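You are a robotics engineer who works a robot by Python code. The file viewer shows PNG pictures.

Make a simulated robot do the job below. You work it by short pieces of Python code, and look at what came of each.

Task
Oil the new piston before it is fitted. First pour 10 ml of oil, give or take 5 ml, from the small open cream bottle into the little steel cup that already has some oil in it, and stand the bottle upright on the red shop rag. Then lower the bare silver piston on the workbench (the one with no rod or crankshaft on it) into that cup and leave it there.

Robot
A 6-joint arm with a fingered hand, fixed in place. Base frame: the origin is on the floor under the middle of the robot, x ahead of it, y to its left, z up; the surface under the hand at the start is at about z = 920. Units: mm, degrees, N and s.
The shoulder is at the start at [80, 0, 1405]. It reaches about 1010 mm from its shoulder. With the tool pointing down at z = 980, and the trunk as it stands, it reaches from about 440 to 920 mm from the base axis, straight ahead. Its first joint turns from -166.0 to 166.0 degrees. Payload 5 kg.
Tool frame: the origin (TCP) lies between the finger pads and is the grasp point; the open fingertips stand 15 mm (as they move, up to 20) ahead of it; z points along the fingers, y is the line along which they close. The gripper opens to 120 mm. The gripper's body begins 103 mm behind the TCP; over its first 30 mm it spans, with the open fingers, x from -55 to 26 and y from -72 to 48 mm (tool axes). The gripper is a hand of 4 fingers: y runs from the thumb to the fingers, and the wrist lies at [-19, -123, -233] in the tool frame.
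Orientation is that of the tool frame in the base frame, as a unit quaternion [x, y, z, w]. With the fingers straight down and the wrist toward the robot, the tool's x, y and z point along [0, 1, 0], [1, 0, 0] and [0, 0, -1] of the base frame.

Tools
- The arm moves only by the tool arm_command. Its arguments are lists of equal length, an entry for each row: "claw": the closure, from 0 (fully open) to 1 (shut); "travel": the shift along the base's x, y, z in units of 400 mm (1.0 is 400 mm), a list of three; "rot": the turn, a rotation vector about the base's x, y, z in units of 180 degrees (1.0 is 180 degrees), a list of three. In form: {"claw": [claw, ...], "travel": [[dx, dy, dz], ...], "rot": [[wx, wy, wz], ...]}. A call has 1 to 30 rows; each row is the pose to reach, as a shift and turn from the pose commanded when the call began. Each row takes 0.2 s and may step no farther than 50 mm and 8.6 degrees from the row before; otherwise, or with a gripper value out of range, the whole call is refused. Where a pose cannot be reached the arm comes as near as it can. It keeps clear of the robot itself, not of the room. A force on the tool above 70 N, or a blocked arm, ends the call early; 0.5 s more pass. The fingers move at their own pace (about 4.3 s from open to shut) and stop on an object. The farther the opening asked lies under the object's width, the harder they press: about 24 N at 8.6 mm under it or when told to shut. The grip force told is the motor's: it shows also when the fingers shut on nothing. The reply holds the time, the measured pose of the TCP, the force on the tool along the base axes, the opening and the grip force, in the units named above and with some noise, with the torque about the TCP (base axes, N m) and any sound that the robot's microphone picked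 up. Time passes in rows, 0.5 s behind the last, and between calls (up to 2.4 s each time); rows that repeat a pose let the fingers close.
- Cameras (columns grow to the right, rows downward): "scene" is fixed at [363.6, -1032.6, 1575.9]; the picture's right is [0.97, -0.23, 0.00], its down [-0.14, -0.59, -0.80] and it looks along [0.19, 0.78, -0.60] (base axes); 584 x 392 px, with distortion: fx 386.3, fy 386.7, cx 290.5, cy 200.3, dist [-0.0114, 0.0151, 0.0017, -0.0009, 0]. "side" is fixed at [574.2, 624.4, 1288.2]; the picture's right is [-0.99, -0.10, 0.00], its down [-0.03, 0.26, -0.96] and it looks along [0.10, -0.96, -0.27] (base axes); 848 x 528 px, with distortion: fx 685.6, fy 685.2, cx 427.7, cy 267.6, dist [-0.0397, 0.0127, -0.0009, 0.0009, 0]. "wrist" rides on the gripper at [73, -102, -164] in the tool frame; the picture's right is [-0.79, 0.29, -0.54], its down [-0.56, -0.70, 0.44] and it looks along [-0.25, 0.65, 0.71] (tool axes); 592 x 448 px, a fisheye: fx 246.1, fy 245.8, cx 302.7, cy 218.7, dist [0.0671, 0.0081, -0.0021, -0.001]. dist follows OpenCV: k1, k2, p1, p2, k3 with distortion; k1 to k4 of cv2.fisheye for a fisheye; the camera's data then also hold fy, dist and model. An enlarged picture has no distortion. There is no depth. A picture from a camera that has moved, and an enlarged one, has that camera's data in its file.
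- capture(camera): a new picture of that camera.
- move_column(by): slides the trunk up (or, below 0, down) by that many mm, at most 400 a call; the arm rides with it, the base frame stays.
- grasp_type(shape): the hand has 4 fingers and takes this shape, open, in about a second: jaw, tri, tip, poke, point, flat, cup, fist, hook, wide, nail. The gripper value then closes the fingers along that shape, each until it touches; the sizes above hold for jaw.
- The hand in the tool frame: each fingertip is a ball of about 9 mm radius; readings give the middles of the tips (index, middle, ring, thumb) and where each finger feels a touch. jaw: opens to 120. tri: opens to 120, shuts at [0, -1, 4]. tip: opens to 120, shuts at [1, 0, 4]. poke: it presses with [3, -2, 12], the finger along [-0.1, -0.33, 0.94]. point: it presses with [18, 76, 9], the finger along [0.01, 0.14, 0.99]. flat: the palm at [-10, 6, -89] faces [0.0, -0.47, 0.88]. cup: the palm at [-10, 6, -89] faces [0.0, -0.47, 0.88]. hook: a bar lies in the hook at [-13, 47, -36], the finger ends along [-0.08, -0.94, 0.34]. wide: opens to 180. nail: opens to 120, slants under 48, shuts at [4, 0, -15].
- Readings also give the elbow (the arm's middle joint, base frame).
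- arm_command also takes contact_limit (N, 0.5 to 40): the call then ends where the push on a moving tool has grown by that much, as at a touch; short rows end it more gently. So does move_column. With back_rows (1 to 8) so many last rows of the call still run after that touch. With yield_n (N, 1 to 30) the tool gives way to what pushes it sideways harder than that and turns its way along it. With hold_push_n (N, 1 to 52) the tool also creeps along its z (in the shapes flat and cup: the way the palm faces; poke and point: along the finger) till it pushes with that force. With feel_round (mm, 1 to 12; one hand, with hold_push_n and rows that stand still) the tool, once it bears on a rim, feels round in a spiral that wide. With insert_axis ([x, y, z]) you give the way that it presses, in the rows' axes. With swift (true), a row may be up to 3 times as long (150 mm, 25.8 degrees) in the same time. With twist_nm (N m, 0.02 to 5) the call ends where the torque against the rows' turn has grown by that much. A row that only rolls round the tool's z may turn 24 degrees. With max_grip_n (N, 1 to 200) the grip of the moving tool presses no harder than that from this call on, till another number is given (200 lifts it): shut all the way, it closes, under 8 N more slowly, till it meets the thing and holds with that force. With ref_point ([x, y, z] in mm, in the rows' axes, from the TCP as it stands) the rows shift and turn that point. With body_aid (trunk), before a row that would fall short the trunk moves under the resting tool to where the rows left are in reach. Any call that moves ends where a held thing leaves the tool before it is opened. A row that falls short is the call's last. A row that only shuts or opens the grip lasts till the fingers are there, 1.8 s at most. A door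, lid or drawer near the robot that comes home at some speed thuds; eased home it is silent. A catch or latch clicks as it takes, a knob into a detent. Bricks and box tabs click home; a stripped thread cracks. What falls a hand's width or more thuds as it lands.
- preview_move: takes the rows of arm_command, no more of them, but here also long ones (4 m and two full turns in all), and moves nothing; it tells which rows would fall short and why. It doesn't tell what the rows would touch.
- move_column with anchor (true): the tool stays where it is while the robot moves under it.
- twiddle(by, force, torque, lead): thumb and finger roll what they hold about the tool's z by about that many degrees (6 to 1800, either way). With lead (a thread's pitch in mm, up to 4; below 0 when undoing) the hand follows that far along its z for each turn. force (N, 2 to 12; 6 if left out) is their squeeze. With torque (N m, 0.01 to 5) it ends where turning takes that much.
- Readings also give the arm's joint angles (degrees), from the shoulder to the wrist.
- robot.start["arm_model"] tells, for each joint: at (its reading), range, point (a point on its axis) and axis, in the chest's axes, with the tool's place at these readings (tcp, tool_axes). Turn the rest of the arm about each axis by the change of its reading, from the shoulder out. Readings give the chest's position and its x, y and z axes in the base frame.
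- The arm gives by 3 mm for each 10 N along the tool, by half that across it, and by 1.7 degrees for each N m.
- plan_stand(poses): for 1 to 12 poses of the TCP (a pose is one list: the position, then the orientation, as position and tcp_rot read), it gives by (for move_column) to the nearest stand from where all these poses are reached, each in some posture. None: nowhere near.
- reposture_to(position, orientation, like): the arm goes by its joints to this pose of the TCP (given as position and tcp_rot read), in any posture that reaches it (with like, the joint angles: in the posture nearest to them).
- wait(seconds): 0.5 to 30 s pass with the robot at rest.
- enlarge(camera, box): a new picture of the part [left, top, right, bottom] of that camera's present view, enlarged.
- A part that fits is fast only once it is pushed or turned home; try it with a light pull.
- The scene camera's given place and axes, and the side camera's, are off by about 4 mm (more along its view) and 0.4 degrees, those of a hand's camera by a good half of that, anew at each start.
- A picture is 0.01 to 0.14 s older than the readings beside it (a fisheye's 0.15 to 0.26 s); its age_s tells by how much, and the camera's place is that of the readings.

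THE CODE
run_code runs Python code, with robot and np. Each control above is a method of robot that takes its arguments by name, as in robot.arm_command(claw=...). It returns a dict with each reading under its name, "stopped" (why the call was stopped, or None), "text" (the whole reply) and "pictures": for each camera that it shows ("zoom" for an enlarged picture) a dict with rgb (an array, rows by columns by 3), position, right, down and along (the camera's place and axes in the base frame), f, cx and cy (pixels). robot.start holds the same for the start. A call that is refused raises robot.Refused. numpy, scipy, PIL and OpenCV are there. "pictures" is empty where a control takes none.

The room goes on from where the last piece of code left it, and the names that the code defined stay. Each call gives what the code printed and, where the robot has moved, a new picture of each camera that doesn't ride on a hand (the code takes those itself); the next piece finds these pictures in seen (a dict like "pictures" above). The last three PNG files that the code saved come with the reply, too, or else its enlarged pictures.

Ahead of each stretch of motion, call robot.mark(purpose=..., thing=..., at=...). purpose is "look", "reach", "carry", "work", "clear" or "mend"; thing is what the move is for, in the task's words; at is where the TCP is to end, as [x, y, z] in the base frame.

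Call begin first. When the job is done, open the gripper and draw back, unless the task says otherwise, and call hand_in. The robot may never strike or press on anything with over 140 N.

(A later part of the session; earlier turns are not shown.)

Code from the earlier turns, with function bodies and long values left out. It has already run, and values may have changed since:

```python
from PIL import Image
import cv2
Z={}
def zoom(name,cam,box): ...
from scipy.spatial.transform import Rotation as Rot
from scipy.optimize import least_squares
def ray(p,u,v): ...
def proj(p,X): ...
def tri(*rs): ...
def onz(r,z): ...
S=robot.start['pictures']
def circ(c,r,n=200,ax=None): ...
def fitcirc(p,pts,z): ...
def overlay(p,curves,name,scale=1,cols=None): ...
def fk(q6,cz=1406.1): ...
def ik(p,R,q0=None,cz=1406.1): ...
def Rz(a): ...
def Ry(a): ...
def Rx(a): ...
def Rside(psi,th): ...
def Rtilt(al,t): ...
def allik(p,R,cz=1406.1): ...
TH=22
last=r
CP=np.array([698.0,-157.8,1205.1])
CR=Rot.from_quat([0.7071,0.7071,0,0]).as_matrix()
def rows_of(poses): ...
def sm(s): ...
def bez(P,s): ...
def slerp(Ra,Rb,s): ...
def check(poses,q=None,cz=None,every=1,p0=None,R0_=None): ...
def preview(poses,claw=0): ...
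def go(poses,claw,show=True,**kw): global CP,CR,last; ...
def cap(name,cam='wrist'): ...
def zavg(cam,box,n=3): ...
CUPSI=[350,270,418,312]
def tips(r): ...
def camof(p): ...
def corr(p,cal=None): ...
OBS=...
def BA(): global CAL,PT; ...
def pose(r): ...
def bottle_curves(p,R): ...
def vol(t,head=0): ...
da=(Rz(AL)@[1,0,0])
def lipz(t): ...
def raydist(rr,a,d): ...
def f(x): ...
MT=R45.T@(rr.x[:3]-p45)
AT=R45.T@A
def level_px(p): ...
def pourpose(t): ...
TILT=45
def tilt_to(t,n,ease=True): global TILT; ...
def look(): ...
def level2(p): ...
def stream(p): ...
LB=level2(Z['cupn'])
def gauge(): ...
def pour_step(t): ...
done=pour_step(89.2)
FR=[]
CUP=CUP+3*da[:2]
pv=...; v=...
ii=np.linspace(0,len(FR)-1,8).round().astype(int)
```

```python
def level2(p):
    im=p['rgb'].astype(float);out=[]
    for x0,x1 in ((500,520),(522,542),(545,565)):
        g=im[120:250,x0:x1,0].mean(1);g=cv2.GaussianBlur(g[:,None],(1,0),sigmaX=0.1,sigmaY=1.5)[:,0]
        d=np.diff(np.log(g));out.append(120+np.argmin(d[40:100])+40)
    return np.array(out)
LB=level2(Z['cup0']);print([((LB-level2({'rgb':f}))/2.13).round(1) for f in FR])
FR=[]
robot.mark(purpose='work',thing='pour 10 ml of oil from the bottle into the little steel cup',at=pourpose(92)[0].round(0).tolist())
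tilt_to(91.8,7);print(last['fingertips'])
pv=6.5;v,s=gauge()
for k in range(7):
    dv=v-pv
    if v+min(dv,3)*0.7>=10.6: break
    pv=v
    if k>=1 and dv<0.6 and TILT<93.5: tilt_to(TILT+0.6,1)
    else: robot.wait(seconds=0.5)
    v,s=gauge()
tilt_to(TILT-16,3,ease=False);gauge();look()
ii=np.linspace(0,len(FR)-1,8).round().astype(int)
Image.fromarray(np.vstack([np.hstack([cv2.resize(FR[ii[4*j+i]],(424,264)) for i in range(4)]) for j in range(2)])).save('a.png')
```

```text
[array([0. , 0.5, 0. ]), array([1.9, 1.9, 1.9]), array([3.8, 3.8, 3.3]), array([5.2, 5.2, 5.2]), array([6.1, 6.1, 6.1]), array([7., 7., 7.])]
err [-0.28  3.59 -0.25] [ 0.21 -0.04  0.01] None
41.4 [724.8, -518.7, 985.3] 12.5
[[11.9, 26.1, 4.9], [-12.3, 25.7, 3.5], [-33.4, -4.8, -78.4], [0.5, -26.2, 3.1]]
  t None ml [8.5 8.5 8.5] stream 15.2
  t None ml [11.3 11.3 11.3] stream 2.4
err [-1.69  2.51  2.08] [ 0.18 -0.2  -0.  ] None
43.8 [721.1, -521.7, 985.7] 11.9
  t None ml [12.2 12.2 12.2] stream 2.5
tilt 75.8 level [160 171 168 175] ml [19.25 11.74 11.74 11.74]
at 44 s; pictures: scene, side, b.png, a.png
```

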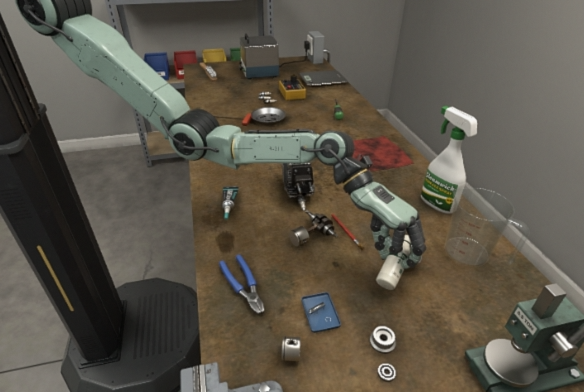

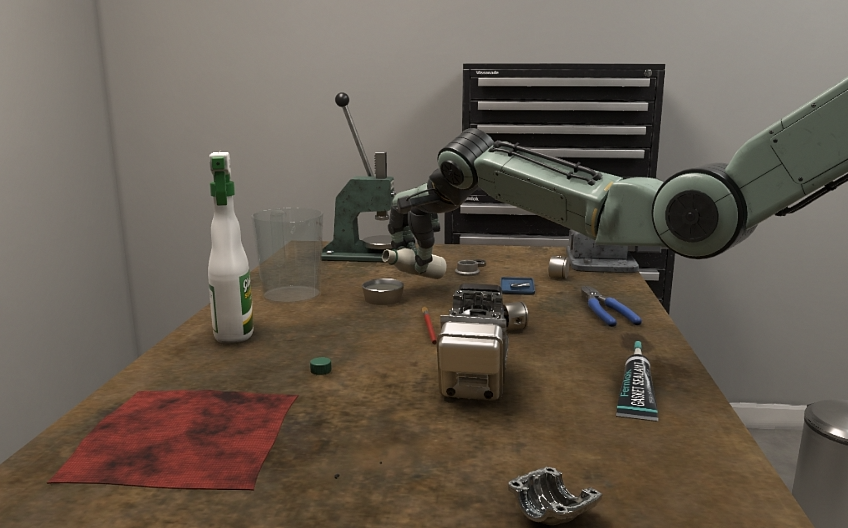

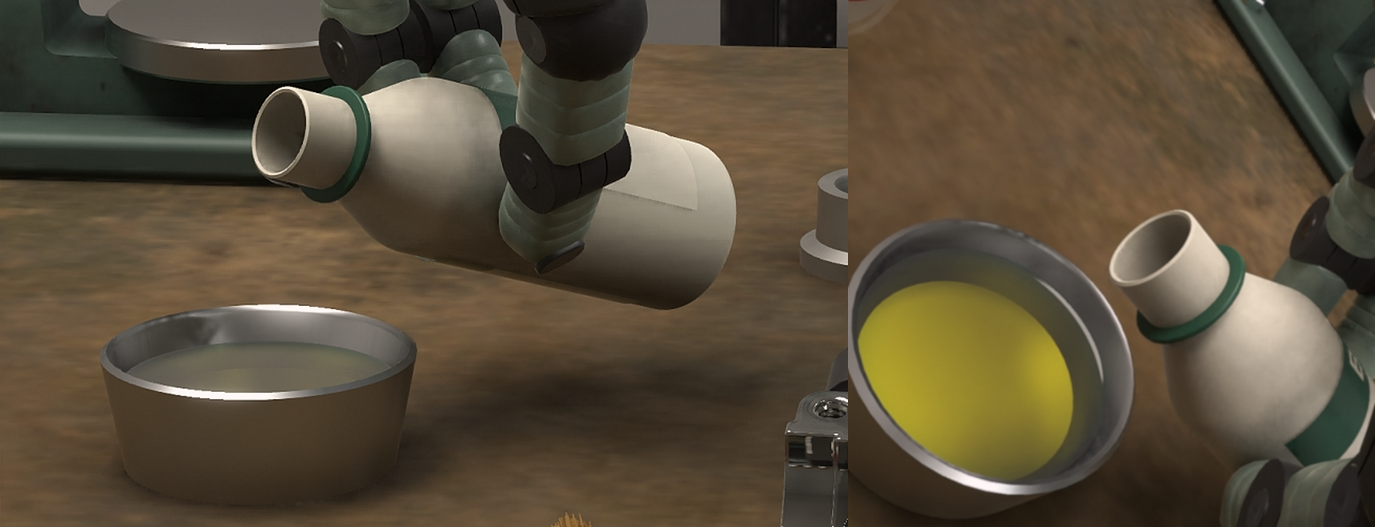

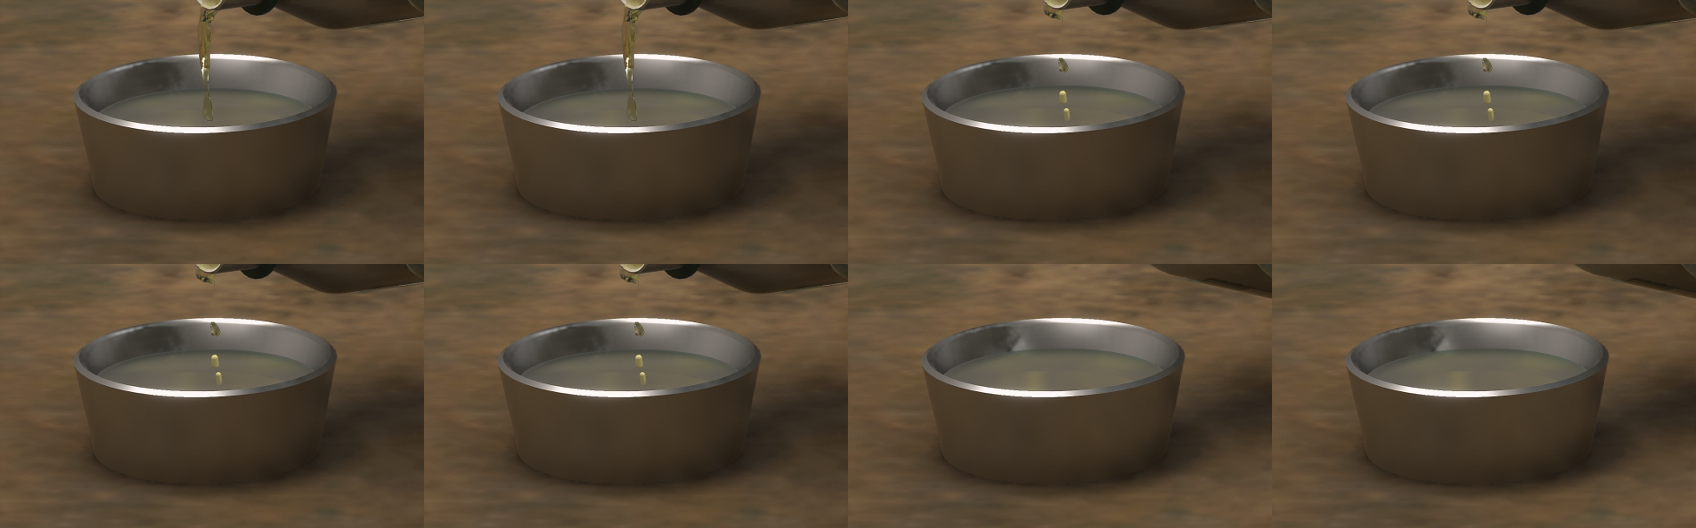

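```python
def settled():
    Z['cup2']=zavg('side',CUPSI,2)
    print(level_px(Z['cup1']),level_px(Z['cup2']))
    for x0,x1 in ((430,450),(470,490),(500,515)):
        o=[]
        for n in ('cup0','cup2'):
            g=Z[n]['rgb'][150:215,x0:x1].astype(float).mean((1,2));g=g-cv2.GaussianBlur(g[:,None],(1,0),sigmaX=.1,sigmaY=3)[:,0];k=np.argmax(g[2:-2])+2;w_=np.clip(g[k-1:k+2],0,None);o.append(150+k+(w_@[-1,0,1])/w_.sum())
        print(np.array(o),(o[0]-o[1])/2.13)
    Image.fromarray(cv2.resize(np.vstack([Z['cup1']['rgb'][100:280,140:690],Z['cup2']['rgb'][100:280,140:690]]),None,fx=2,fy=2)).save('c.png')
settled();cap('w2')
```

```text
[201, 196, 193, 200] [160, 171, 168, 175]
[191.57 165.19] 12.386861476117225
[193.35 167.85] 11.970393262353817
[195.95 170.15] 12.109408073234071
at 44 s; pictures: c.png, w2.png
```

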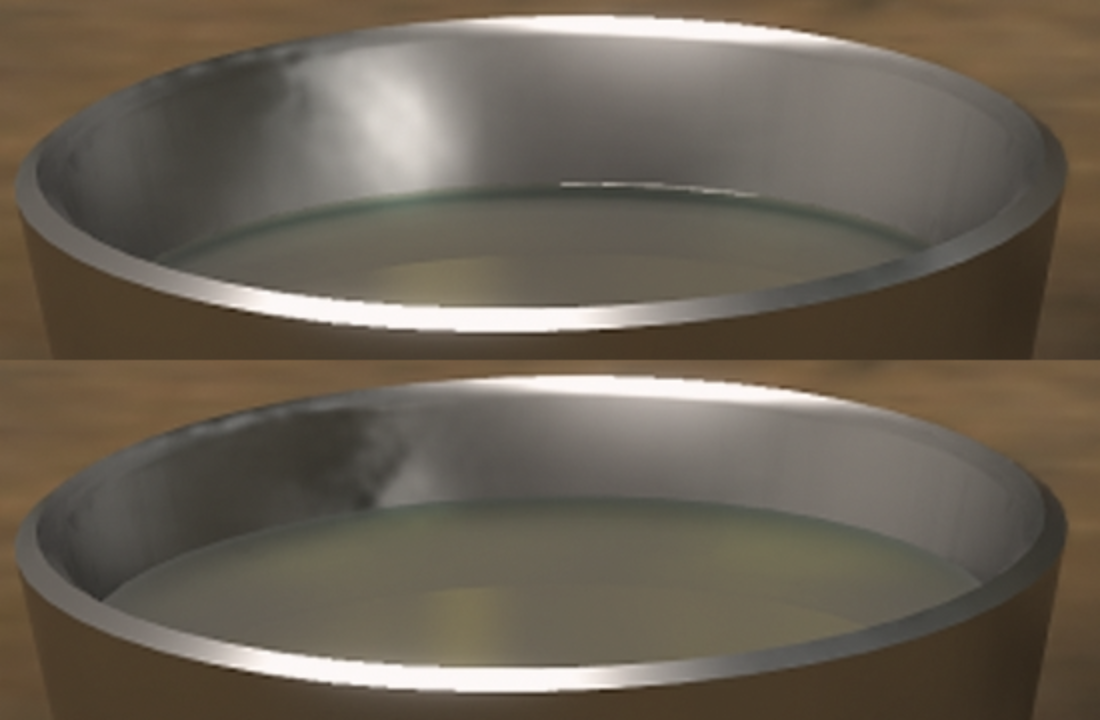

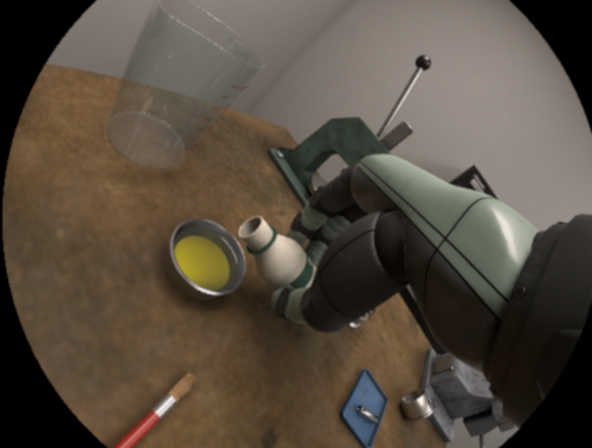

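```python
zoom('pis_w','wrist',[385,375,445,435]);print({k:v for k,v in Z['pis_w'].items() if k!='rgb'})
Rb=Rside(10,TH);a=Rb@AT;ax=np.cross(a,[0,0,1.]);RP=Rot.from_rotvec(ax/np.linalg.norm(ax)*np.arcsin(np.linalg.norm(ax))).as_matrix()@Rb
BT=MT-AT*123.5
PP=np.array([882,-2,921.5])-RP@BT;print(PP)
pE=PP+[0,0,14]
n=28
def lerp(a,b,s): return a+(b-a)*s
poses=[(bez([CP,CP+[0,0,110],[735,-330,1100],pE+[-25,-40,120],pE],sm(i/n)),slerp(CR,RP,sm(np.clip((i-0.5)/18,0,1)))) for i in range(1,n+1)]
check(poses+[(PP,RP)]);preview(poses+[(PP,RP)],0.8)
print([round(min(c[:,2].min() for c in bottle_curves(*q))) for q in poses])
print([round(np.degrees(np.arccos((q[1]@AT)[2].clip(-1,1)))) for q in poses])
```

```text
pis_w (592, 592, 3) 1139.5 -396.1 -840.9
{'position': array([ 713.7, -353.5, 1104.5]), 'right': array([-0.53, -0.5 ,  0.69]), 'down': array([-0.83,  0.11, -0.55]), 'along': array([ 0.2 , -0.86, -0.47]), 'f': 1139.5, 'cx': -396.1, 'cy': -840.9, 'age_s': 0.198}
[873.57  -5.56 988.85]
0 [ 723. -524.  985.] step 2 0.2 [ 34.  45.  56. -27. -54.  25.] e0 elb [ 341. -178. 1146.] wr [ 623. -369. 1174.]
1 [ 723. -524.  990.] step 5 1.3 [ 35.  45.  57. -26. -54.  25.] e0 elb [ 340. -178. 1145.] wr [ 620. -371. 1179.]
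2 [ 723. -523.  997.] step 7 2.4 [ 35.  45.  59. -24. -55.  25.] e0 elb [ 337. -179. 1143.] wr [ 615. -374. 1186.]
3 [ 723. -521. 1006.] step 9 3.4 [ 36.  44.  62. -21. -56.  26.] e0 elb [ 332. -180. 1140.] wr [ 607. -377. 1195.]
4 [ 724. -516. 1017.] step 11 4.3 [ 36.  43.  65. -18. -57.  27.] e0 elb [ 327. -181. 1135.] wr [ 598. -379. 1204.]
5 [ 724. -509. 1028.] step 13 5.0 [ 37.  42.  69. -14. -59.  29.] e0 elb [ 321. -180. 1129.] wr [ 587. -378. 1212.]
6 [ 726. -497. 1039.] step 16 5.5 [ 37.  41.  72. -11. -60.  31.] e0 elb [ 315. -177. 1122.] wr [ 576. -375. 1219.]
7 [ 728. -482. 1050.] step 19 5.9 [ 37.  39.  77.  -8. -61.  35.] e0 elb [ 308. -172. 1113.] wr [ 566. -367. 1223.]
8 [ 731. -462. 1060.] step 23 6.1 [ 37.  37.  81.  -6. -62.  39.] e0 elb [ 300. -163. 1103.] wr [ 556. -354. 1226.]
9 [ 736. -437. 1069.] step 27 6.2 [ 36.  34.  85.  -4. -62.  44.] e0 elb [ 292. -152. 1092.] wr [ 549. -336. 1225.]
10 [ 742. -408. 1077.] step 31 6.1 [ 34.  32.  89.  -3. -62.  50.] e0 elb [ 285. -138. 1080.] wr [ 543. -312. 1222.]
11 [ 749. -375. 1083.] step 35 5.9 [ 32.  29.  93.  -4. -61.  56.] e0 elb [ 277. -121. 1069.] wr [ 540. -283. 1217.]
12 [ 758. -338. 1088.] step 38 5.5 [ 29.  27.  96.  -5. -59.  63.] e0 elb [ 271. -103. 1059.] wr [ 541. -250. 1209.]
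13 [ 768. -299. 1091.] step 40 5.0 [ 25.  24.  98.  -8. -58.  71.] e0 elb [ 265.  -85. 1051.] wr [ 544. -214. 1201.]
14 [ 780. -259. 1092.] step 41 4.3 [ 21.  23.  99. -12. -56.  79.] e0 elb [ 260.  -67. 1045.] wr [ 550. -176. 1192.]
15 [ 792. -220. 1091.] step 42 3.4 [ 16.  22.  99. -16. -54.  86.] e0 elb [ 258.  -51. 1042.] wr [ 558. -137. 1183.]
16 [ 804. -181. 1088.] step 40 2.4 [ 11.  21.  98. -22. -53.  94.] e0 elb [ 259.  -36. 1040.] wr [ 568.  -99. 1174.]
17 [ 816. -145. 1084.] step 38 1.3 [  7.  21.  97. -27. -53. 100.] e0 elb [ 263.  -23. 1041.] wr [ 579.  -63. 1166.]
18 [ 828. -113. 1077.] step 35 0.2 [  3.  22.  94. -31. -53. 105.] e0 elb [ 269.  -11. 1044.] wr [ 590.  -31. 1159.]
19 [ 838.  -85. 1069.] step 31 0.0 [  0.  23.  91. -35. -53. 109.] e0 elb [ 275.   -1. 1047.] wr [ 601.   -3. 1150.]
20 [ 848.  -61. 1059.] step 27 0.0 [ -2.  24.  88. -39. -52. 113.] e0 elb [ 281.    8. 1050.] wr [ 610.   21. 1141.]
21 [ 856.  -43. 1049.] step 23 0.0 [ -4.  25.  85. -42. -52. 117.] e0 elb [ 286.   15. 1053.] wr [ 618.   39. 1130.]
22 [ 862.  -29. 1038.] step 19 0.0 [ -6.  26.  82. -44. -51. 120.] e0 elb [ 290.   21. 1056.] wr [ 624.   53. 1119.]
23 [ 867.  -19. 1027.] step 15 0.0 [ -7.  26.  79. -46. -50. 123.] e0 elb [ 293.   25. 1058.] wr [ 629.   63. 1108.]
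24 [ 870.  -12. 1017.] step 12 0.0 [ -7.  27.  76. -48. -49. 125.] e0 elb [ 295.   27. 1060.] wr [ 632.   70. 1099.]
25 [ 872.   -8. 1010.] step 9 0.0 [ -8.  27.  75. -49. -48. 127.] e0 elb [ 297.   29. 1061.] wr [ 635.   74. 1091.]
26 [ 873.   -6. 1005.] step 6 0.0 [ -8.  27.  74. -50. -48. 128.] e0 elb [ 298.   30. 1061.] wr [ 636.   76. 1086.]
27 [ 874.   -6. 1003.] step 2 0.0 [ -8.  27.  73. -51. -48. 129.] e0 elb [ 298.   30. 1061.] wr [ 636.   77. 1084.]
28 [874.  -6. 989.] step 14 0.0 [ -8.  27.  71. -52. -46. 131.] e0 elb [ 297.   30. 1061.] wr [ 636.   77. 1070.]
every row is in reach
fingertips at the last pose, as now bent (base frame): [[886.0, -29.0, 996.0], [877.0, -29.0, 976.0], [788.0, -14.0, 992.0], [872.0, 22.0, 987.0]]
[938, 942, 947, 953, 960, 968, 976, 983, 991, 998, 1005, 1011, 1016, 1019, 1022, 1022, 1020, 1016, 1010, 1002, 992, 981, 970, 960, 950, 942, 937, 936]
[73, 72, 69, 66, 62, 57, 52, 46, 40, 34, 28, 22, 16, 11, 7, 4, 1, 0, 0, 0, 0, 0, 0, 0, 0, 0, 0, 0]
at 44 s; pictures: scene, side, pis_w.png
```

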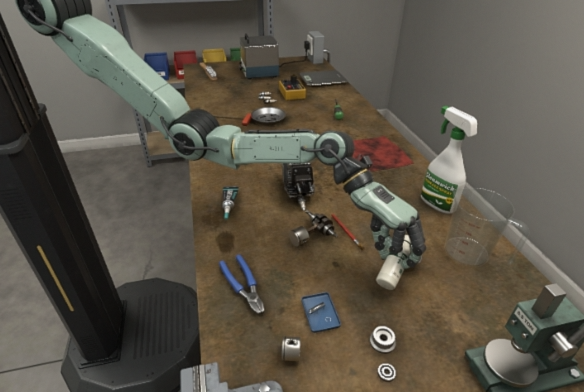

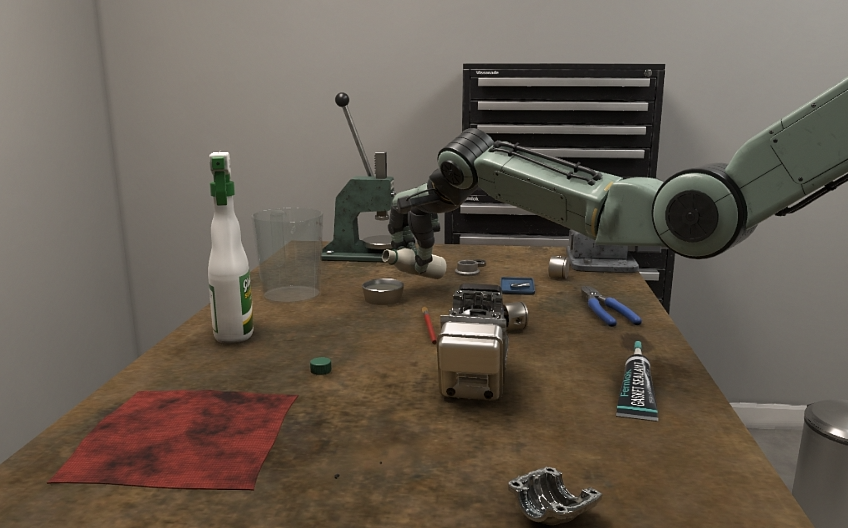

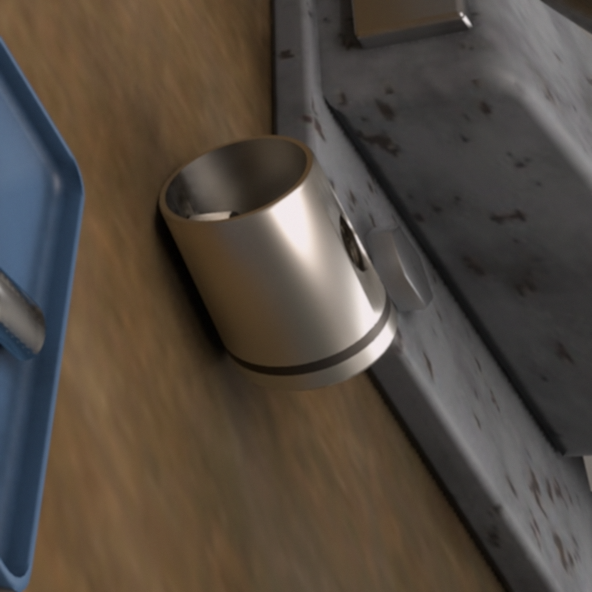

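```python
robot.mark(purpose='carry',thing='bottle to the red shop rag',at=PP.round(0).tolist())
go(poses,0.8);r_rag=last
zoom('r_sc','scene',[320,100,420,175]);zoom('r_si','side',[100,280,380,470]);zoom('r_w','wrist',[190,170,390,370])
```

```text
time: 50.4
position: [870.8, -2.5, 1000.9]
tcp_rot: [0.841, 0.072, 0.534, -0.053]
contact_force: [-0.1, 0.5, -1.1]
ft_torque: [-0.03, -0.01, -0.01]
opening: 32.4
grasp_force: 11.5
shape: tri
fingertips: [[10.6, 26.8, 4.9], [-10.8, 24.5, 4.3], [-33.4, -4.8, -78.4], [0.7, -27.0, 4.3]]
touch: [[10.5, 19.8, 4.2], [-10.6, 19.4, 7.2], -, [0.5, -20.5, 5.7]]
joint angles: [-8.0, 27.0, 0.0, 73.5, -50.2, -47.9, 128.5]
elbow: [295.5, 29.1, 1060.9]
joints allow a turn about the tool's z of: [90.0, -50.0]
trunk travel left (down, up): [-685.0, 155.0]
chest position: [0.2, 0.1, 1406.1]
chest axes: [[1.0, 0.0, -0.0001], [0.0, 1.0, 0.0], [0.0001, 0.0, 1.0]]
err [-2.77  3.06 -1.95] [0.06 0.28 0.25] None
r_sc (391, 584, 3) 2007.7 -122.6 523.0
r_si (527, 848, 3) 1871.5 942.3 -33.9
r_w (592, 592, 3) 621.0 337.3 134.9
at 50 s; pictures: scene, side, r_sc.png, r_si.png, r_w.png
```

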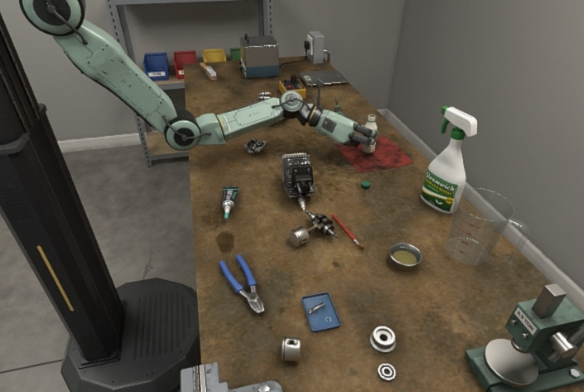

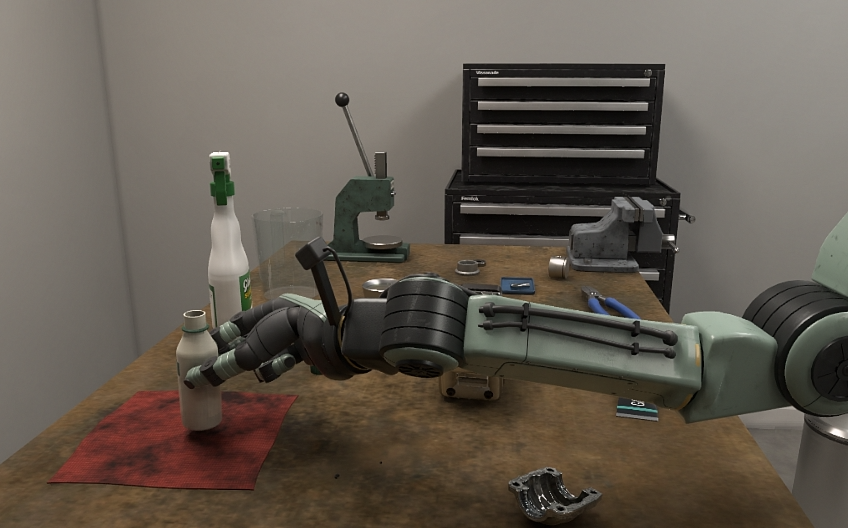

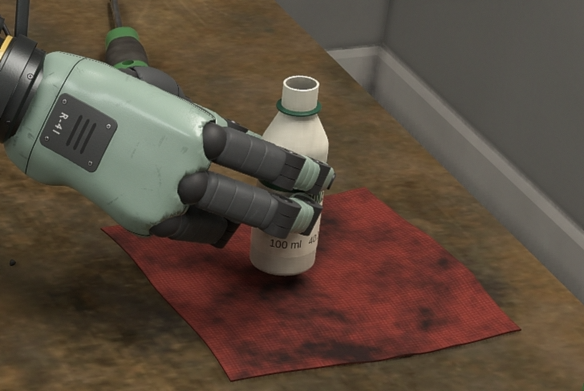

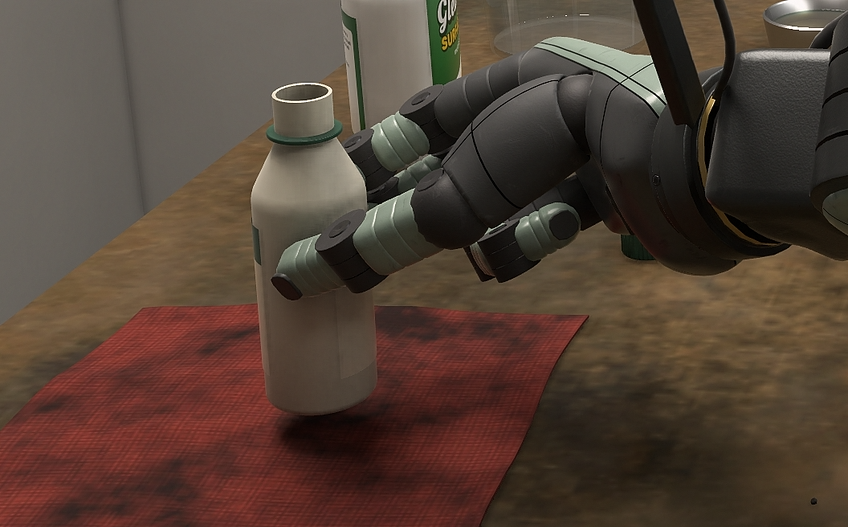

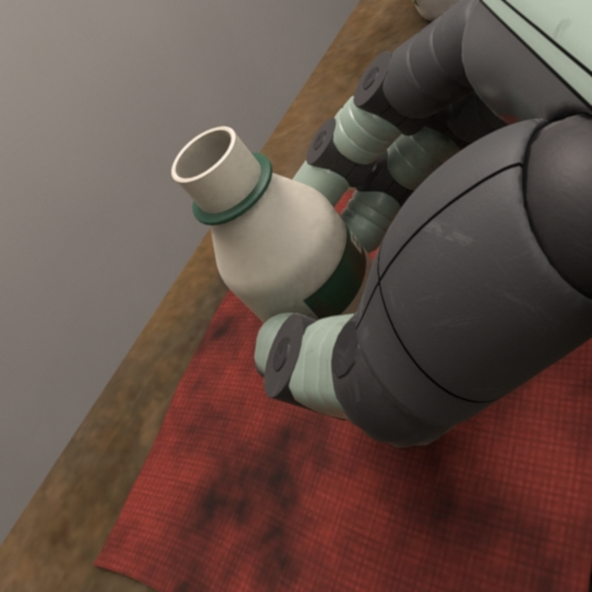

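```python
sil=[('r_si',252,215),('r_si',265,385),('r_si',377,378),('r_si',374,310),('r_sc',250,255),('r_sc',316,255),('r_sc',328,150)]
mo=(('r_si',302.5,93),('r_w',203,154),('r_sc',301,83))
def f(x):
    M=x[:3];A=np.array([x[3],x[4],1]);A/=np.linalg.norm(A)
    res=[raydist(ray(corr(Z[a]),u,v),M,A)-x[5] for a,u,v in sil]
    for a,u,v in mo:
        o,d=ray(corr(Z[a]),u,v);res+=list(np.cross(M-o,d))
    return res
rr=least_squares(f,[880,0,1057,0,0,20.5]);print(rr.x,np.degrees(rr.x[3:5]),rr.fun)
pp,RR=pose(r_rag);print(RR.T@(rr.x[:3]-pp),MT)
for n,o in (('r_sc','a'),('r_si','b'),('r_w','c')): overlay(corr(Z[n]),bottle_curves(pp,RR),o+'.png')
```

```text
[ 877.47   -0.55 1056.41   -0.03    0.     20.5 ] [-1.57  0.11] [ 0.26 -0.01 -0.05  0.19 -0.07  0.1  -0.42  0.78  0.24  0.36 -0.81 -1.27 -0.25 -0.48  0.46  0.44]
[ 53.18  -1.41 -17.3 ] [ 54.68  -2.62 -15.49]
at 50 s; pictures: a.png, b.png, c.png
```

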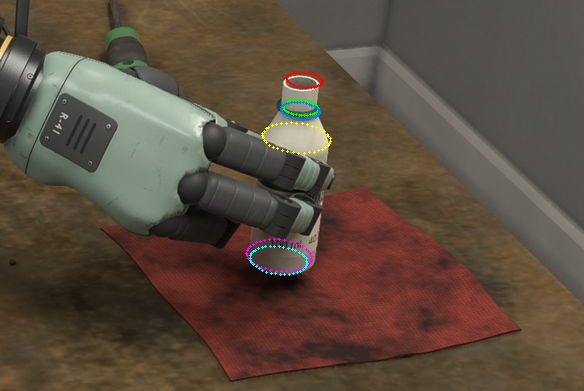

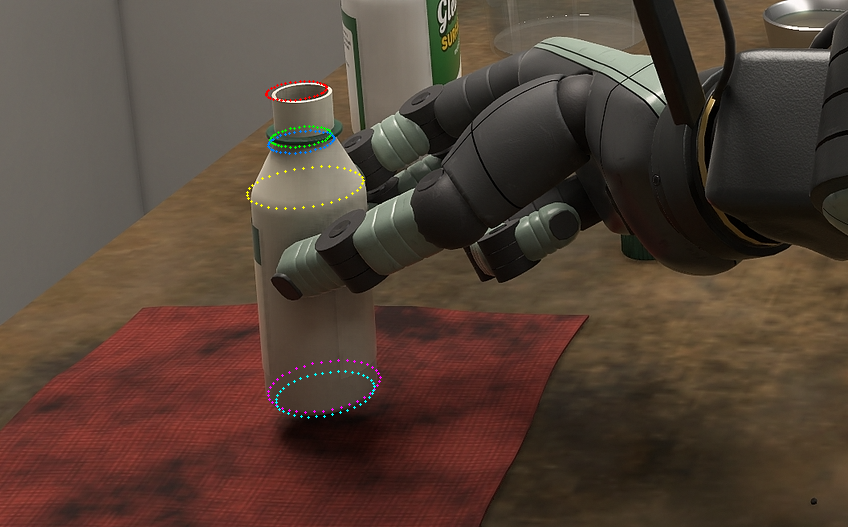

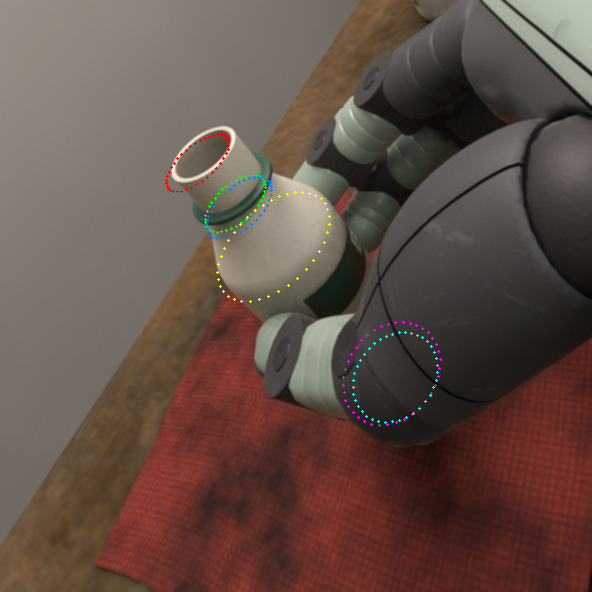

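```python
P_=CP.copy();R_=CR.copy()
dz=[3,6.5,9,11,12.5,14,15.5,17,18.5,20]
poses=[(P_-[0,0,d],Ry(1.3*min(1,(i+1)/3))@R_) for i,d in enumerate(dz)]
go(poses,0.8,contact_limit=2.5)
zoom('r_si','side',[100,280,380,470])
```

```text
time: 53.0
position: [871.8, -4.8, 986.1]
tcp_rot: [0.846, 0.072, 0.526, -0.051]
contact_force: [-0.2, 0.0, -0.1]
ft_torque: [-0.04, 0.0, 0.01]
opening: 35.5
grasp_force: 11.7
shape: tri
fingertips: [[11.9, 26.1, 4.0], [-10.8, 24.5, 4.3], [-33.4, -4.8, -78.4], [0.2, -27.3, 3.4]]
touch: [[11.2, 18.9, 2.7], [-9.5, 18.9, 7.7], -, [1.3, -19.9, 4.4]]
joint angles: [-8.0, 27.1, 0.0, 71.4, -50.8, -47.4, 129.3]
elbow: [296.0, 31.7, 1061.7]
joints allow a turn about the tool's z of: [90.0, -50.0]
trunk travel left (down, up): [-685.0, 155.0]
chest position: [-0.2, -0.0, 1406.1]
chest axes: [[1.0, 0.0, 0.0001], [0.0, 1.0, 0.0001], [-0.0001, -0.0001, 1.0]]
stopped in row 10: the force on the tool changed by as much as was asked; the commanded pose now lies on the row's line, as far along as the tool got
err [-1.77  0.76  3.25] [-0.22  0.04  0.14] stopped in row 10: the force on the tool changed by as much as was asked; the commanded pose now lies on the row's line, as far along as the tool got
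r_si (527, 848, 3) 1871.5 942.3 -33.9
at 53 s; pictures: scene, side, r_si.png
```

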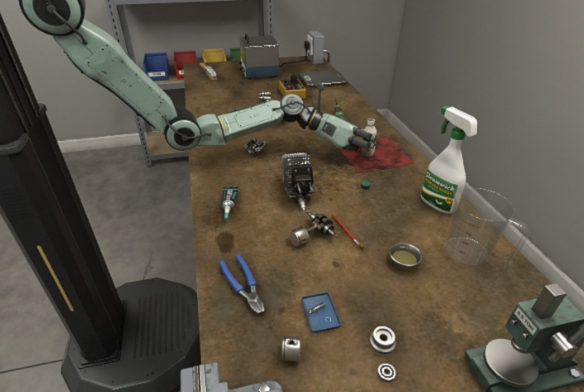

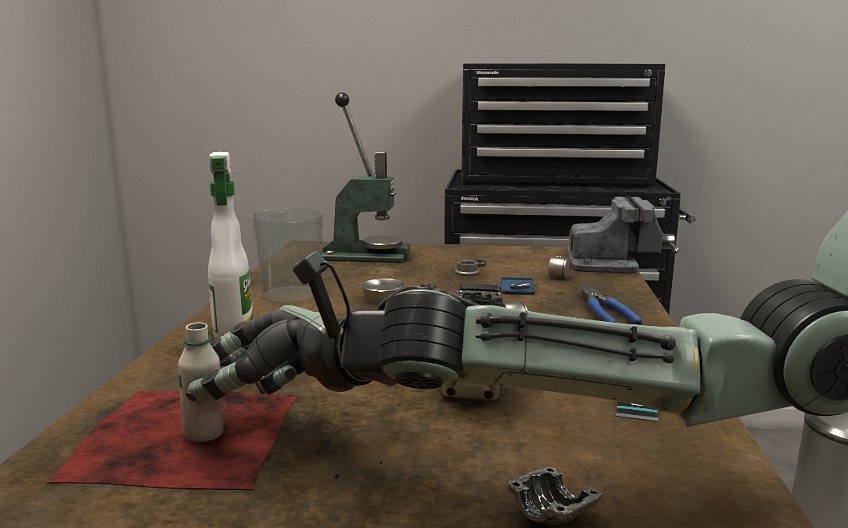

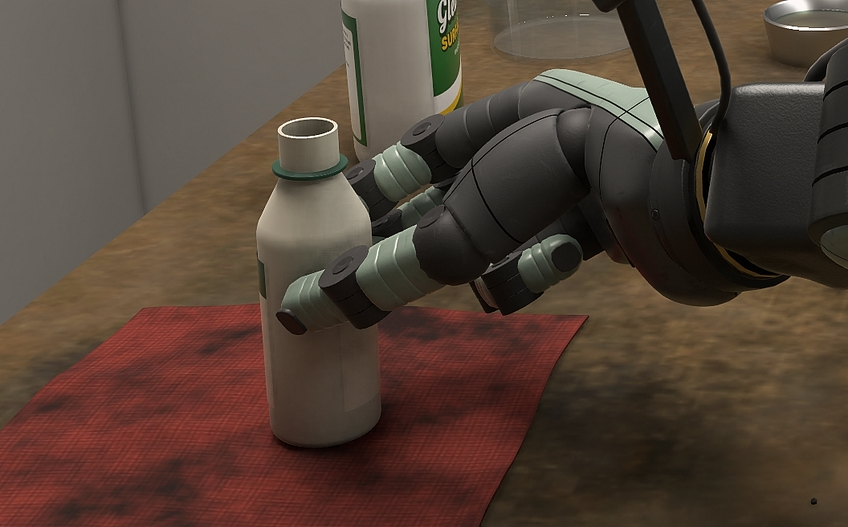

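```python
zoom('pis_sc2','scene',[261,330,321,370]);zoom('pis_si2','side',[525,246,593,288])
print(np.abs(Z['pis_sc2']['rgb'].astype(float)-Z['pis_sc']['rgb']).mean())
OBS['hole'].append(('pis_w',352,243,3));BA()
crown=[('pis_si',553,230),('pis_si',537,143),('pis_si',508,408),('pis_si',496,320),('pis_si',508,200),('pis_si',538,350),('pis_sc',202,230),('pis_sc',209,100),('pis_w',300,388),('pis_w',370,366),('pis_w',396,328)]
skirt=[('pis_si',292,300),('pis_si',305,190),('pis_si',322,140),('pis_si',300,375),('pis_sc',382,80),('pis_sc',373,298),('pis_w',160,198),('pis_w',210,221),('pis_w',280,200),('pis_w',313,160),('pis_w',270,135),('pis_w',200,155)]
side_=[('pis_sc',300,64),('pis_sc',370,70),('pis_sc',240,298),('pis_sc',360,305),('pis_si',370,125),('pis_si',490,137),('pis_w',190,280),('pis_w',225,345)]
def pis_geom(x):
    c=x[:3];a=np.array([np.cos(np.radians(x[3])),np.sin(np.radians(x[3])),0]);return c,a,x[4],x[5]
def f(x):
    c,a,r,L=pis_geom(x);res=[]
    for lst,s in ((crown,-1),(skirt,1)):
        C=circ(c+s*a*L/2,r,2000,a)
        for n,u,v in lst:
            o,d=ray(corr(Z[n]),u,v);res.append(np.linalg.norm(np.cross(C-o,d),axis=1).min())
    for n,u,v in side_: res.append(raydist(ray(corr(Z[n]),u,v),c,a)-r)
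    return res
rr=least_squares(f,[461,-649,941,-15,20.5,33],diff_step=1e-4);print(rr.x,rr.fun)
PC,PA,PR,PL=pis_geom(rr.x);PAZ=rr.x[3]
for n,o in (('pis_sc2','a'),('pis_si2','b'),('pis_w','c')): overlay(corr(Z[n]),[circ(PC-PA*PL/2,PR,50,PA),circ(PC+PA*PL/2,PR,50,PA)],o+'.png')
for u,v in ((186,391),(182,372),(217,363),(281,388),(262,382)): print(onz(ray(corr(S['scene']),u,v),940).round(0),onz(ray(corr(S['scene']),u,v),1060).round(0))
print(tri(ray(corr(S['scene']),199,366),ray(corr(S['side']),640,203)))
```

```text
pis_sc2 (391, 584, 3) 3759.3 286.7 -1258.7
pis_si2 (527, 848, 3) 8524.2 -1210.2 270.0
0.9211759450653401
[[-0.46  0.81 -5.58  0.    0.25  0.01]
 [-1.03  0.17  1.94 -0.06 -0.15  0.12]
 [ 0.75  0.95 -1.62  0.38  0.33 -0.08]]
{'mouth': array([ 549.42, -487.42, 1044.08]), 'cup': array([ 770.01, -486.65,  947.16]), 'hole': array([ 459.77, -650.96,  960.5 ]), 'cap': array([ 799.93, -179.4 ,  935.11]), 'ragA': array([794.02,  91.3 , 922.13]), 'ragB': array([991.69, 105.15, 922.7 ]), 'ragC': array([1006.69,  -92.26,  922.49]), 'ragD': array([ 808.81, -105.27,  922.33]), 'bush': array([ 634.2 , -663.72,  941.59]), 'bear': array([ 614.62, -724.19,  928.3 ])}
[ -0.2   0.3  -1.1   0.    0.8   0.   -0.3   0.1   0.4  -0.2  -0.5   0.4   0.4   0.5  -0.5   1.9   1.7  -0.4  -0.9  -0.4  -0.6   0.   -0.2  -0.6   0.7  -0.7
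   0.7   0.4   0.2  -2.    1.9  -0.5  -0.1  -5.  -36.9  54.6   0.3  -0.2   0.7   0.3   0.1  -0.5  -0.3   0.    0.    0.2   1.2  -0.5  -0.1   0.3  -0.2  -0.2
  -2.2   0.4   0.6  -0.5   0.3   0.3   0.2  -1.2  -0.   -0.1   0.1   0.2   0.8  -0.2  -0.3   0.   -0.3  -0.1   0.2   0.8  -0.2  -0.   -0.2   0.8   0.2   0.7
  -1.1  -0.7  -1.2   0.2   0.2   1.1  -0.3   0.1  -0.6   0.2   0.2   1.6   0.1  -0.2   0.7   1.4   0.2  -0.3   0.8   0.1   0.9  -1.2   0.4   0.4  -0.1  -0.2]
[ 459.36 -650.86  940.45  -17.64   20.46   30.87] [ 0.31  0.    0.25  0.23  0.35  0.25  0.33  0.69  0.34  0.06  0.35  0.05  0.04  0.04  0.14  0.03  0.11  0.41  0.26  0.02  0.38  0.04  0.19  0.31  0.02  0.21
  0.06  0.15  0.13  0.84 -0.23]
[ 271. -685.  940.] [ 288. -751. 1060.]
[ 265. -649.  940.] [ 284. -722. 1060.]
[ 326. -647.  940.] [ 332. -720. 1060.]
[ 426. -717.  940.] [ 414. -777. 1060.]
[ 397. -699.  940.] [ 390. -763. 1060.]
(array([ 306.08, -715.57, 1055.07]), [0.65, 0.65])
at 53 s; pictures: a.png, b.png, c.png
```

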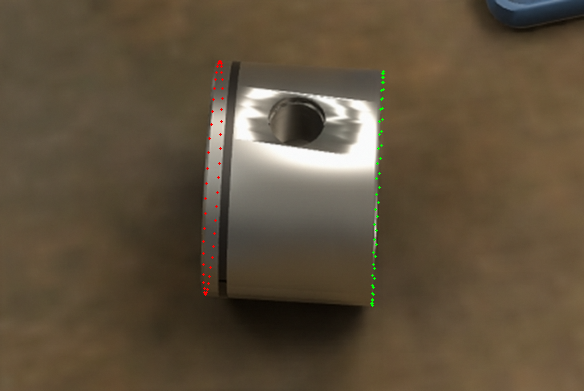

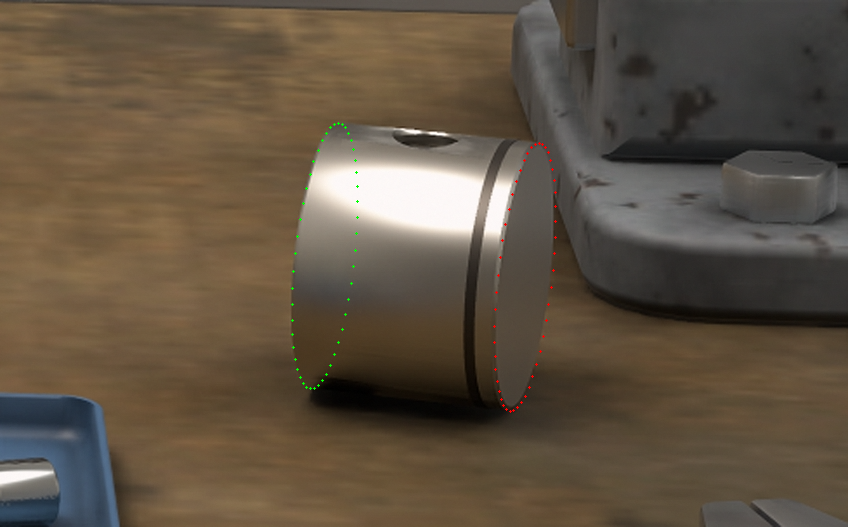

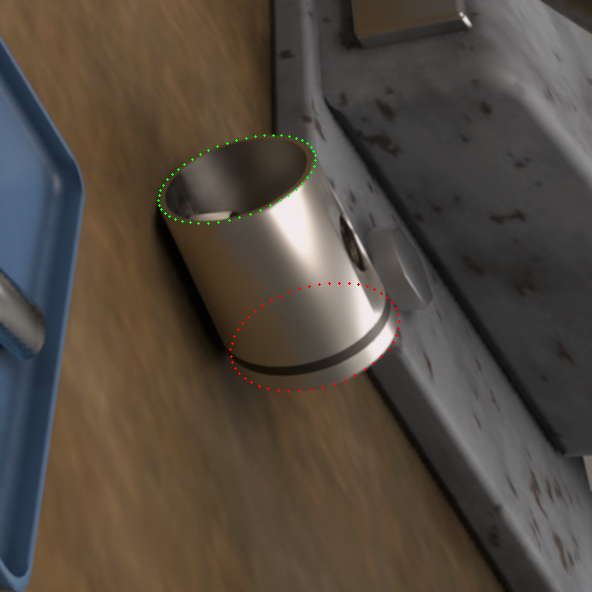

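```python
OBS['cup']=[o for o in OBS['cup'] if o[0]!='p_w']+[('w2',208,257,1.5)];BA()
rr=least_squares(f,[461,-649,941,-15,20.5,33],diff_step=1e-4);print(rr.x,np.abs(rr.fun).max())
PC,PA,PR,PL=pis_geom(rr.x);PAZ=rr.x[3]
print('vise base',[onz(ray(corr(Z['pis_si']),*q),920).round(0) for q in ((650,320),(590,295),(840,322))],'body',onz(ray(corr(Z['pis_si']),605,158),935).round(0))
RD=np.array([[0,1.,0],[1,0,0],[0,0,-1]]).T
RPi=Rz(PAZ)@RD
PGp=np.array([PC[0],PC[1],940.5+13+4.5])
HI=PGp+[0,0,140]
fwp=Rz(10)@[1,0,0]
n=27
path=[(bez([CP,CP-120*fwp+[0,0,60],[690,-60,1170],[520,-450,1150],HI],sm(i/n)),slerp(CR,RPi,sm(np.clip((i-3)/(n-3),0,1)))) for i in range(1,n+1)]
q=check(path);preview(path,0.4)
bx=np.array([878,-2.]);print([round(min(np.linalg.norm((p+R@t)[:2]-bx)-29.5 for t in ([11,42,5],[-11,42,5],[0,-42,4]))) for p,R in path[:10]])
check([(HI-[0,0,100],RPi),(PGp,RPi),(np.array([769,-484,1000]),Rz(-30)@RD),(np.array([769,-484,958]),Rz(-30)@RD)],q=q,cz=1306)
```

```text
[[ 0.88  1.98 -0.14 -0.02  0.15 -0.05]
 [-0.21 -0.13  0.66 -0.17 -0.19 -0.32]
 [ 2.43 -0.11  0.25  0.12  0.09 -0.01]]
{'mouth': array([ 549.38, -487.98, 1043.28]), 'cup': array([ 769.52, -483.54,  944.36]), 'hole': array([ 460.28, -650.55,  960.42]), 'cap': array([ 798.81, -178.48,  932.79]), 'ragA': array([792.41,  91.96, 919.53]), 'ragB': array([990.1 , 107.  , 919.15]), 'ragC': array([1005.29,  -90.  ,  919.04]), 'ragD': array([ 807.54, -104.4 ,  919.82]), 'bush': array([ 633.99, -662.42,  940.63]), 'bear': array([ 614.34, -722.52,  927.65])}
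[ 0.3  0.7 -0.  -0.1  0.5 -0.2 -0.1 -0.   0.1 -0.6 -0.6 -1.1  1.2 -0.1  0.1  0.6  0.5 -0.  -0.  -0.1  0.2 -0.1 -0.1 -0.5  0.1 -0.1 -0.5 -0.4 -0.1  0.5  0.
 -1.4  0.6 -0.9  1.1 -2.3  0.4  0.3 -0.2  0.1  0.6  0.7  0.   0.   0.1 -0.  -0.1 -0.2 -0.1  0.2 -0.2 -0.2 -2.9  0.9  0.7 -0.2  0.3  0.2 -0.8 -1.  -0.   0.1
 -0.  -0.1 -0.2 -0.3 -0.1  0.1 -0.3 -0.2 -0.5  1.  -0.1  0.2  0.2  0.2 -0.1 -0.  -0.8 -0.2 -0.8 -0.3  0.   0.4  0.   0.3 -0.7  0.3  0.1  1.1  0.4 -0.5 -0.1
  1.4  0.1 -1.5  0.7 -0.   0.1 -0.4 -0.3  0.5 -0.1 -0.3]
[ 459.76 -650.65  940.34  -17.45   20.23   30.97] 0.9578005256134077
vise base [array([ 419., -697.,  920.]), array([ 428., -711.,  920.]), array([ 390., -699.,  920.])] body [ 423. -740.  935.]
0 [870.  -5. 987.] step 2 0.0 [ -8.  27.  72. -51. -48. 129.] e0 elb [ 296.   30. 1060.] wr [ 634.   77. 1074.]
1 [864.  -6. 990.] step 6 0.0 [ -8.  26.  74. -50. -48. 128.] e0 elb [ 291.   29. 1057.] wr [ 629.   76. 1077.]
2 [856.  -8. 995.] step 10 0.0 [ -8.  25.  77. -49. -49. 126.] e0 elb [ 283.   28. 1052.] wr [ 620.   74. 1081.]
3 [ 845.  -10. 1002.] step 13 0.4 [ -8.  23.  81. -47. -50. 123.] e0 elb [ 273.   26. 1046.] wr [ 609.   71. 1089.]
4 [ 831.  -14. 1010.] step 16 1.3 [ -7.  21.  85. -44. -52. 119.] e0 elb [ 261.   23. 1040.] wr [ 596.   65. 1100.]
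5 [ 816.  -19. 1021.] step 19 2.0 [ -6.  19.  91. -41. -54. 113.] e0 elb [ 250.   19. 1035.] wr [ 581.   56. 1114.]
6 [ 799.  -27. 1033.] step 22 2.7 [ -5.  17.  96. -37. -56. 105.] e0 elb [ 239.   14. 1029.] wr [ 564.   44. 1131.]
7 [ 781.  -37. 1047.] step 25 3.3 [ -3.  16. 102. -32. -59.  97.] e0 elb [ 229.    9. 1025.] wr [ 547.   27. 1150.]
8 [ 762.  -52. 1061.] step 28 3.8 [ -1.  15. 108. -27. -62.  88.] e0 elb [ 221.    2. 1022.] wr [ 529.    6. 1171.]
9 [ 741.  -71. 1076.] step 32 4.3 [  3.  14. 113. -21. -66.  78.] e0 elb [ 216.   -6. 1020.] wr [ 510.  -20. 1194.]
10 [ 719.  -96. 1089.] step 36 4.7 [  7.  14. 118. -14. -71.  69.] e0 elb [ 214.  -17. 1020.] wr [ 492.  -51. 1216.]
11 [ 696. -126. 1102.] step 40 5.0 [ 13.  14. 122.  -8. -76.  59.] e0 elb [ 215.  -30. 1021.] wr [ 473.  -89. 1238.]
12 [ 673. -162. 1113.] step 45 5.2 [ 19.  16. 124.  -0. -81.  49.] e0 elb [ 219.  -49. 1025.] wr [ 455. -131. 1259.]
13 [ 648. -204. 1122.] step 49 5.4 [ 27.  18. 125.   7. -86.  39.] e0 elb [ 225.  -73. 1031.] wr [ 437. -178. 1278.]
14 [ 623. -250. 1129.] step 53 5.4 [ 34.  21. 124.  13. -91.  30.] e0 elb [ 230. -101. 1040.] wr [ 419. -229. 1295.]
15 [ 599. -299. 1132.] step 55 5.4 [ 41.  24. 121.  19. -95.  22.] e0 elb [ 233. -134. 1051.] wr [ 403. -282. 1309.]
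16 [ 575. -350. 1134.] step 56 5.4 [ 47.  28. 116.  24. -98.  13.] e0 elb [ 233. -167. 1065.] wr [ 388. -336. 1319.]
17 [ 553. -400. 1133.] step 55 5.2 [ 53.  32. 110.  27. -99.   5.] e0 elb [ 231. -198. 1082.] wr [ 375. -388. 1327.]
18 [ 533. -449. 1130.] step 53 5.0 [  57.   36.  103.   29. -100.   -4.] e0 elb [ 227. -227. 1100.] wr [ 364. -438. 1332.]
19 [ 515. -495. 1126.] step 49 4.7 [  60.   40.   96.   30. -100.  -12.] e0 elb [ 224. -253. 1119.] wr [ 355. -483. 1335.]
20 [ 499. -535. 1120.] step 44 4.3 [ 63.  44.  88.  30. -99. -20.] e0 elb [ 221. -275. 1138.] wr [ 348. -524. 1336.]
21 [ 486. -571. 1115.] step 38 3.8 [ 65.  47.  81.  30. -97. -27.] e0 elb [ 218. -294. 1158.] wr [ 343. -558. 1336.]
22 [ 476. -599. 1110.] step 31 3.3 [ 66.  50.  74.  29. -95. -33.] e0 elb [ 217. -309. 1175.] wr [ 340. -585. 1335.]
23 [ 469. -622. 1105.] step 24 2.7 [ 67.  53.  68.  29. -94. -37.] e0 elb [ 216. -320. 1191.] wr [ 338. -606. 1334.]
24 [ 464. -638. 1101.] step 17 2.0 [ 68.  55.  64.  28. -92. -41.] e0 elb [ 216. -328. 1203.] wr [ 337. -621. 1332.]
25 [ 461. -647. 1099.] step 10 1.3 [ 68.  56.  61.  28. -91. -43.] e0 elb [ 216. -333. 1211.] wr [ 337. -629. 1331.]
26 [ 460. -651. 1098.] step 3 0.4 [ 68.  57.  60.  28. -91. -44.] e0 elb [ 216. -334. 1214.] wr [ 337. -632. 1331.]
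every row is in reach
fingertips at the last pose, as now bent (base frame): [[489.0, -646.0, 1094.0], [481.0, -668.0, 1094.0], [446.0, -680.0, 1176.0], [435.0, -641.0, 1095.0]]
[11, 12, 15, 21, 29, 41, 56, 75, 97, 122]
0 [ 460. -651.  998.] step 766 87.1 [ 68.  57.  60.  28. -91. -44.] e0 elb [ 216. -335. 1114.] wr [ 337. -632. 1231.]
1 [ 460. -651.  958.] step 40 0.0 [ 68.  54.  58.  28. -87. -46.] e0 elb [ 213. -327. 1099.] wr [ 337. -632. 1191.]
2 [ 769 -484 1000] step 354 12.6 [ 37.  65.  42.   5. -70.  -8.] e0 elb [ 386. -235. 1170.] wr [ 653. -439. 1233.]
3 [ 769 -484  958] step 42 0.0 [ 37.  63.  39.   5. -65.  -8.] e0 elb [ 383. -232. 1159.] wr [ 653. -439. 1191.]
at 53 s; pictures: scene, side
```

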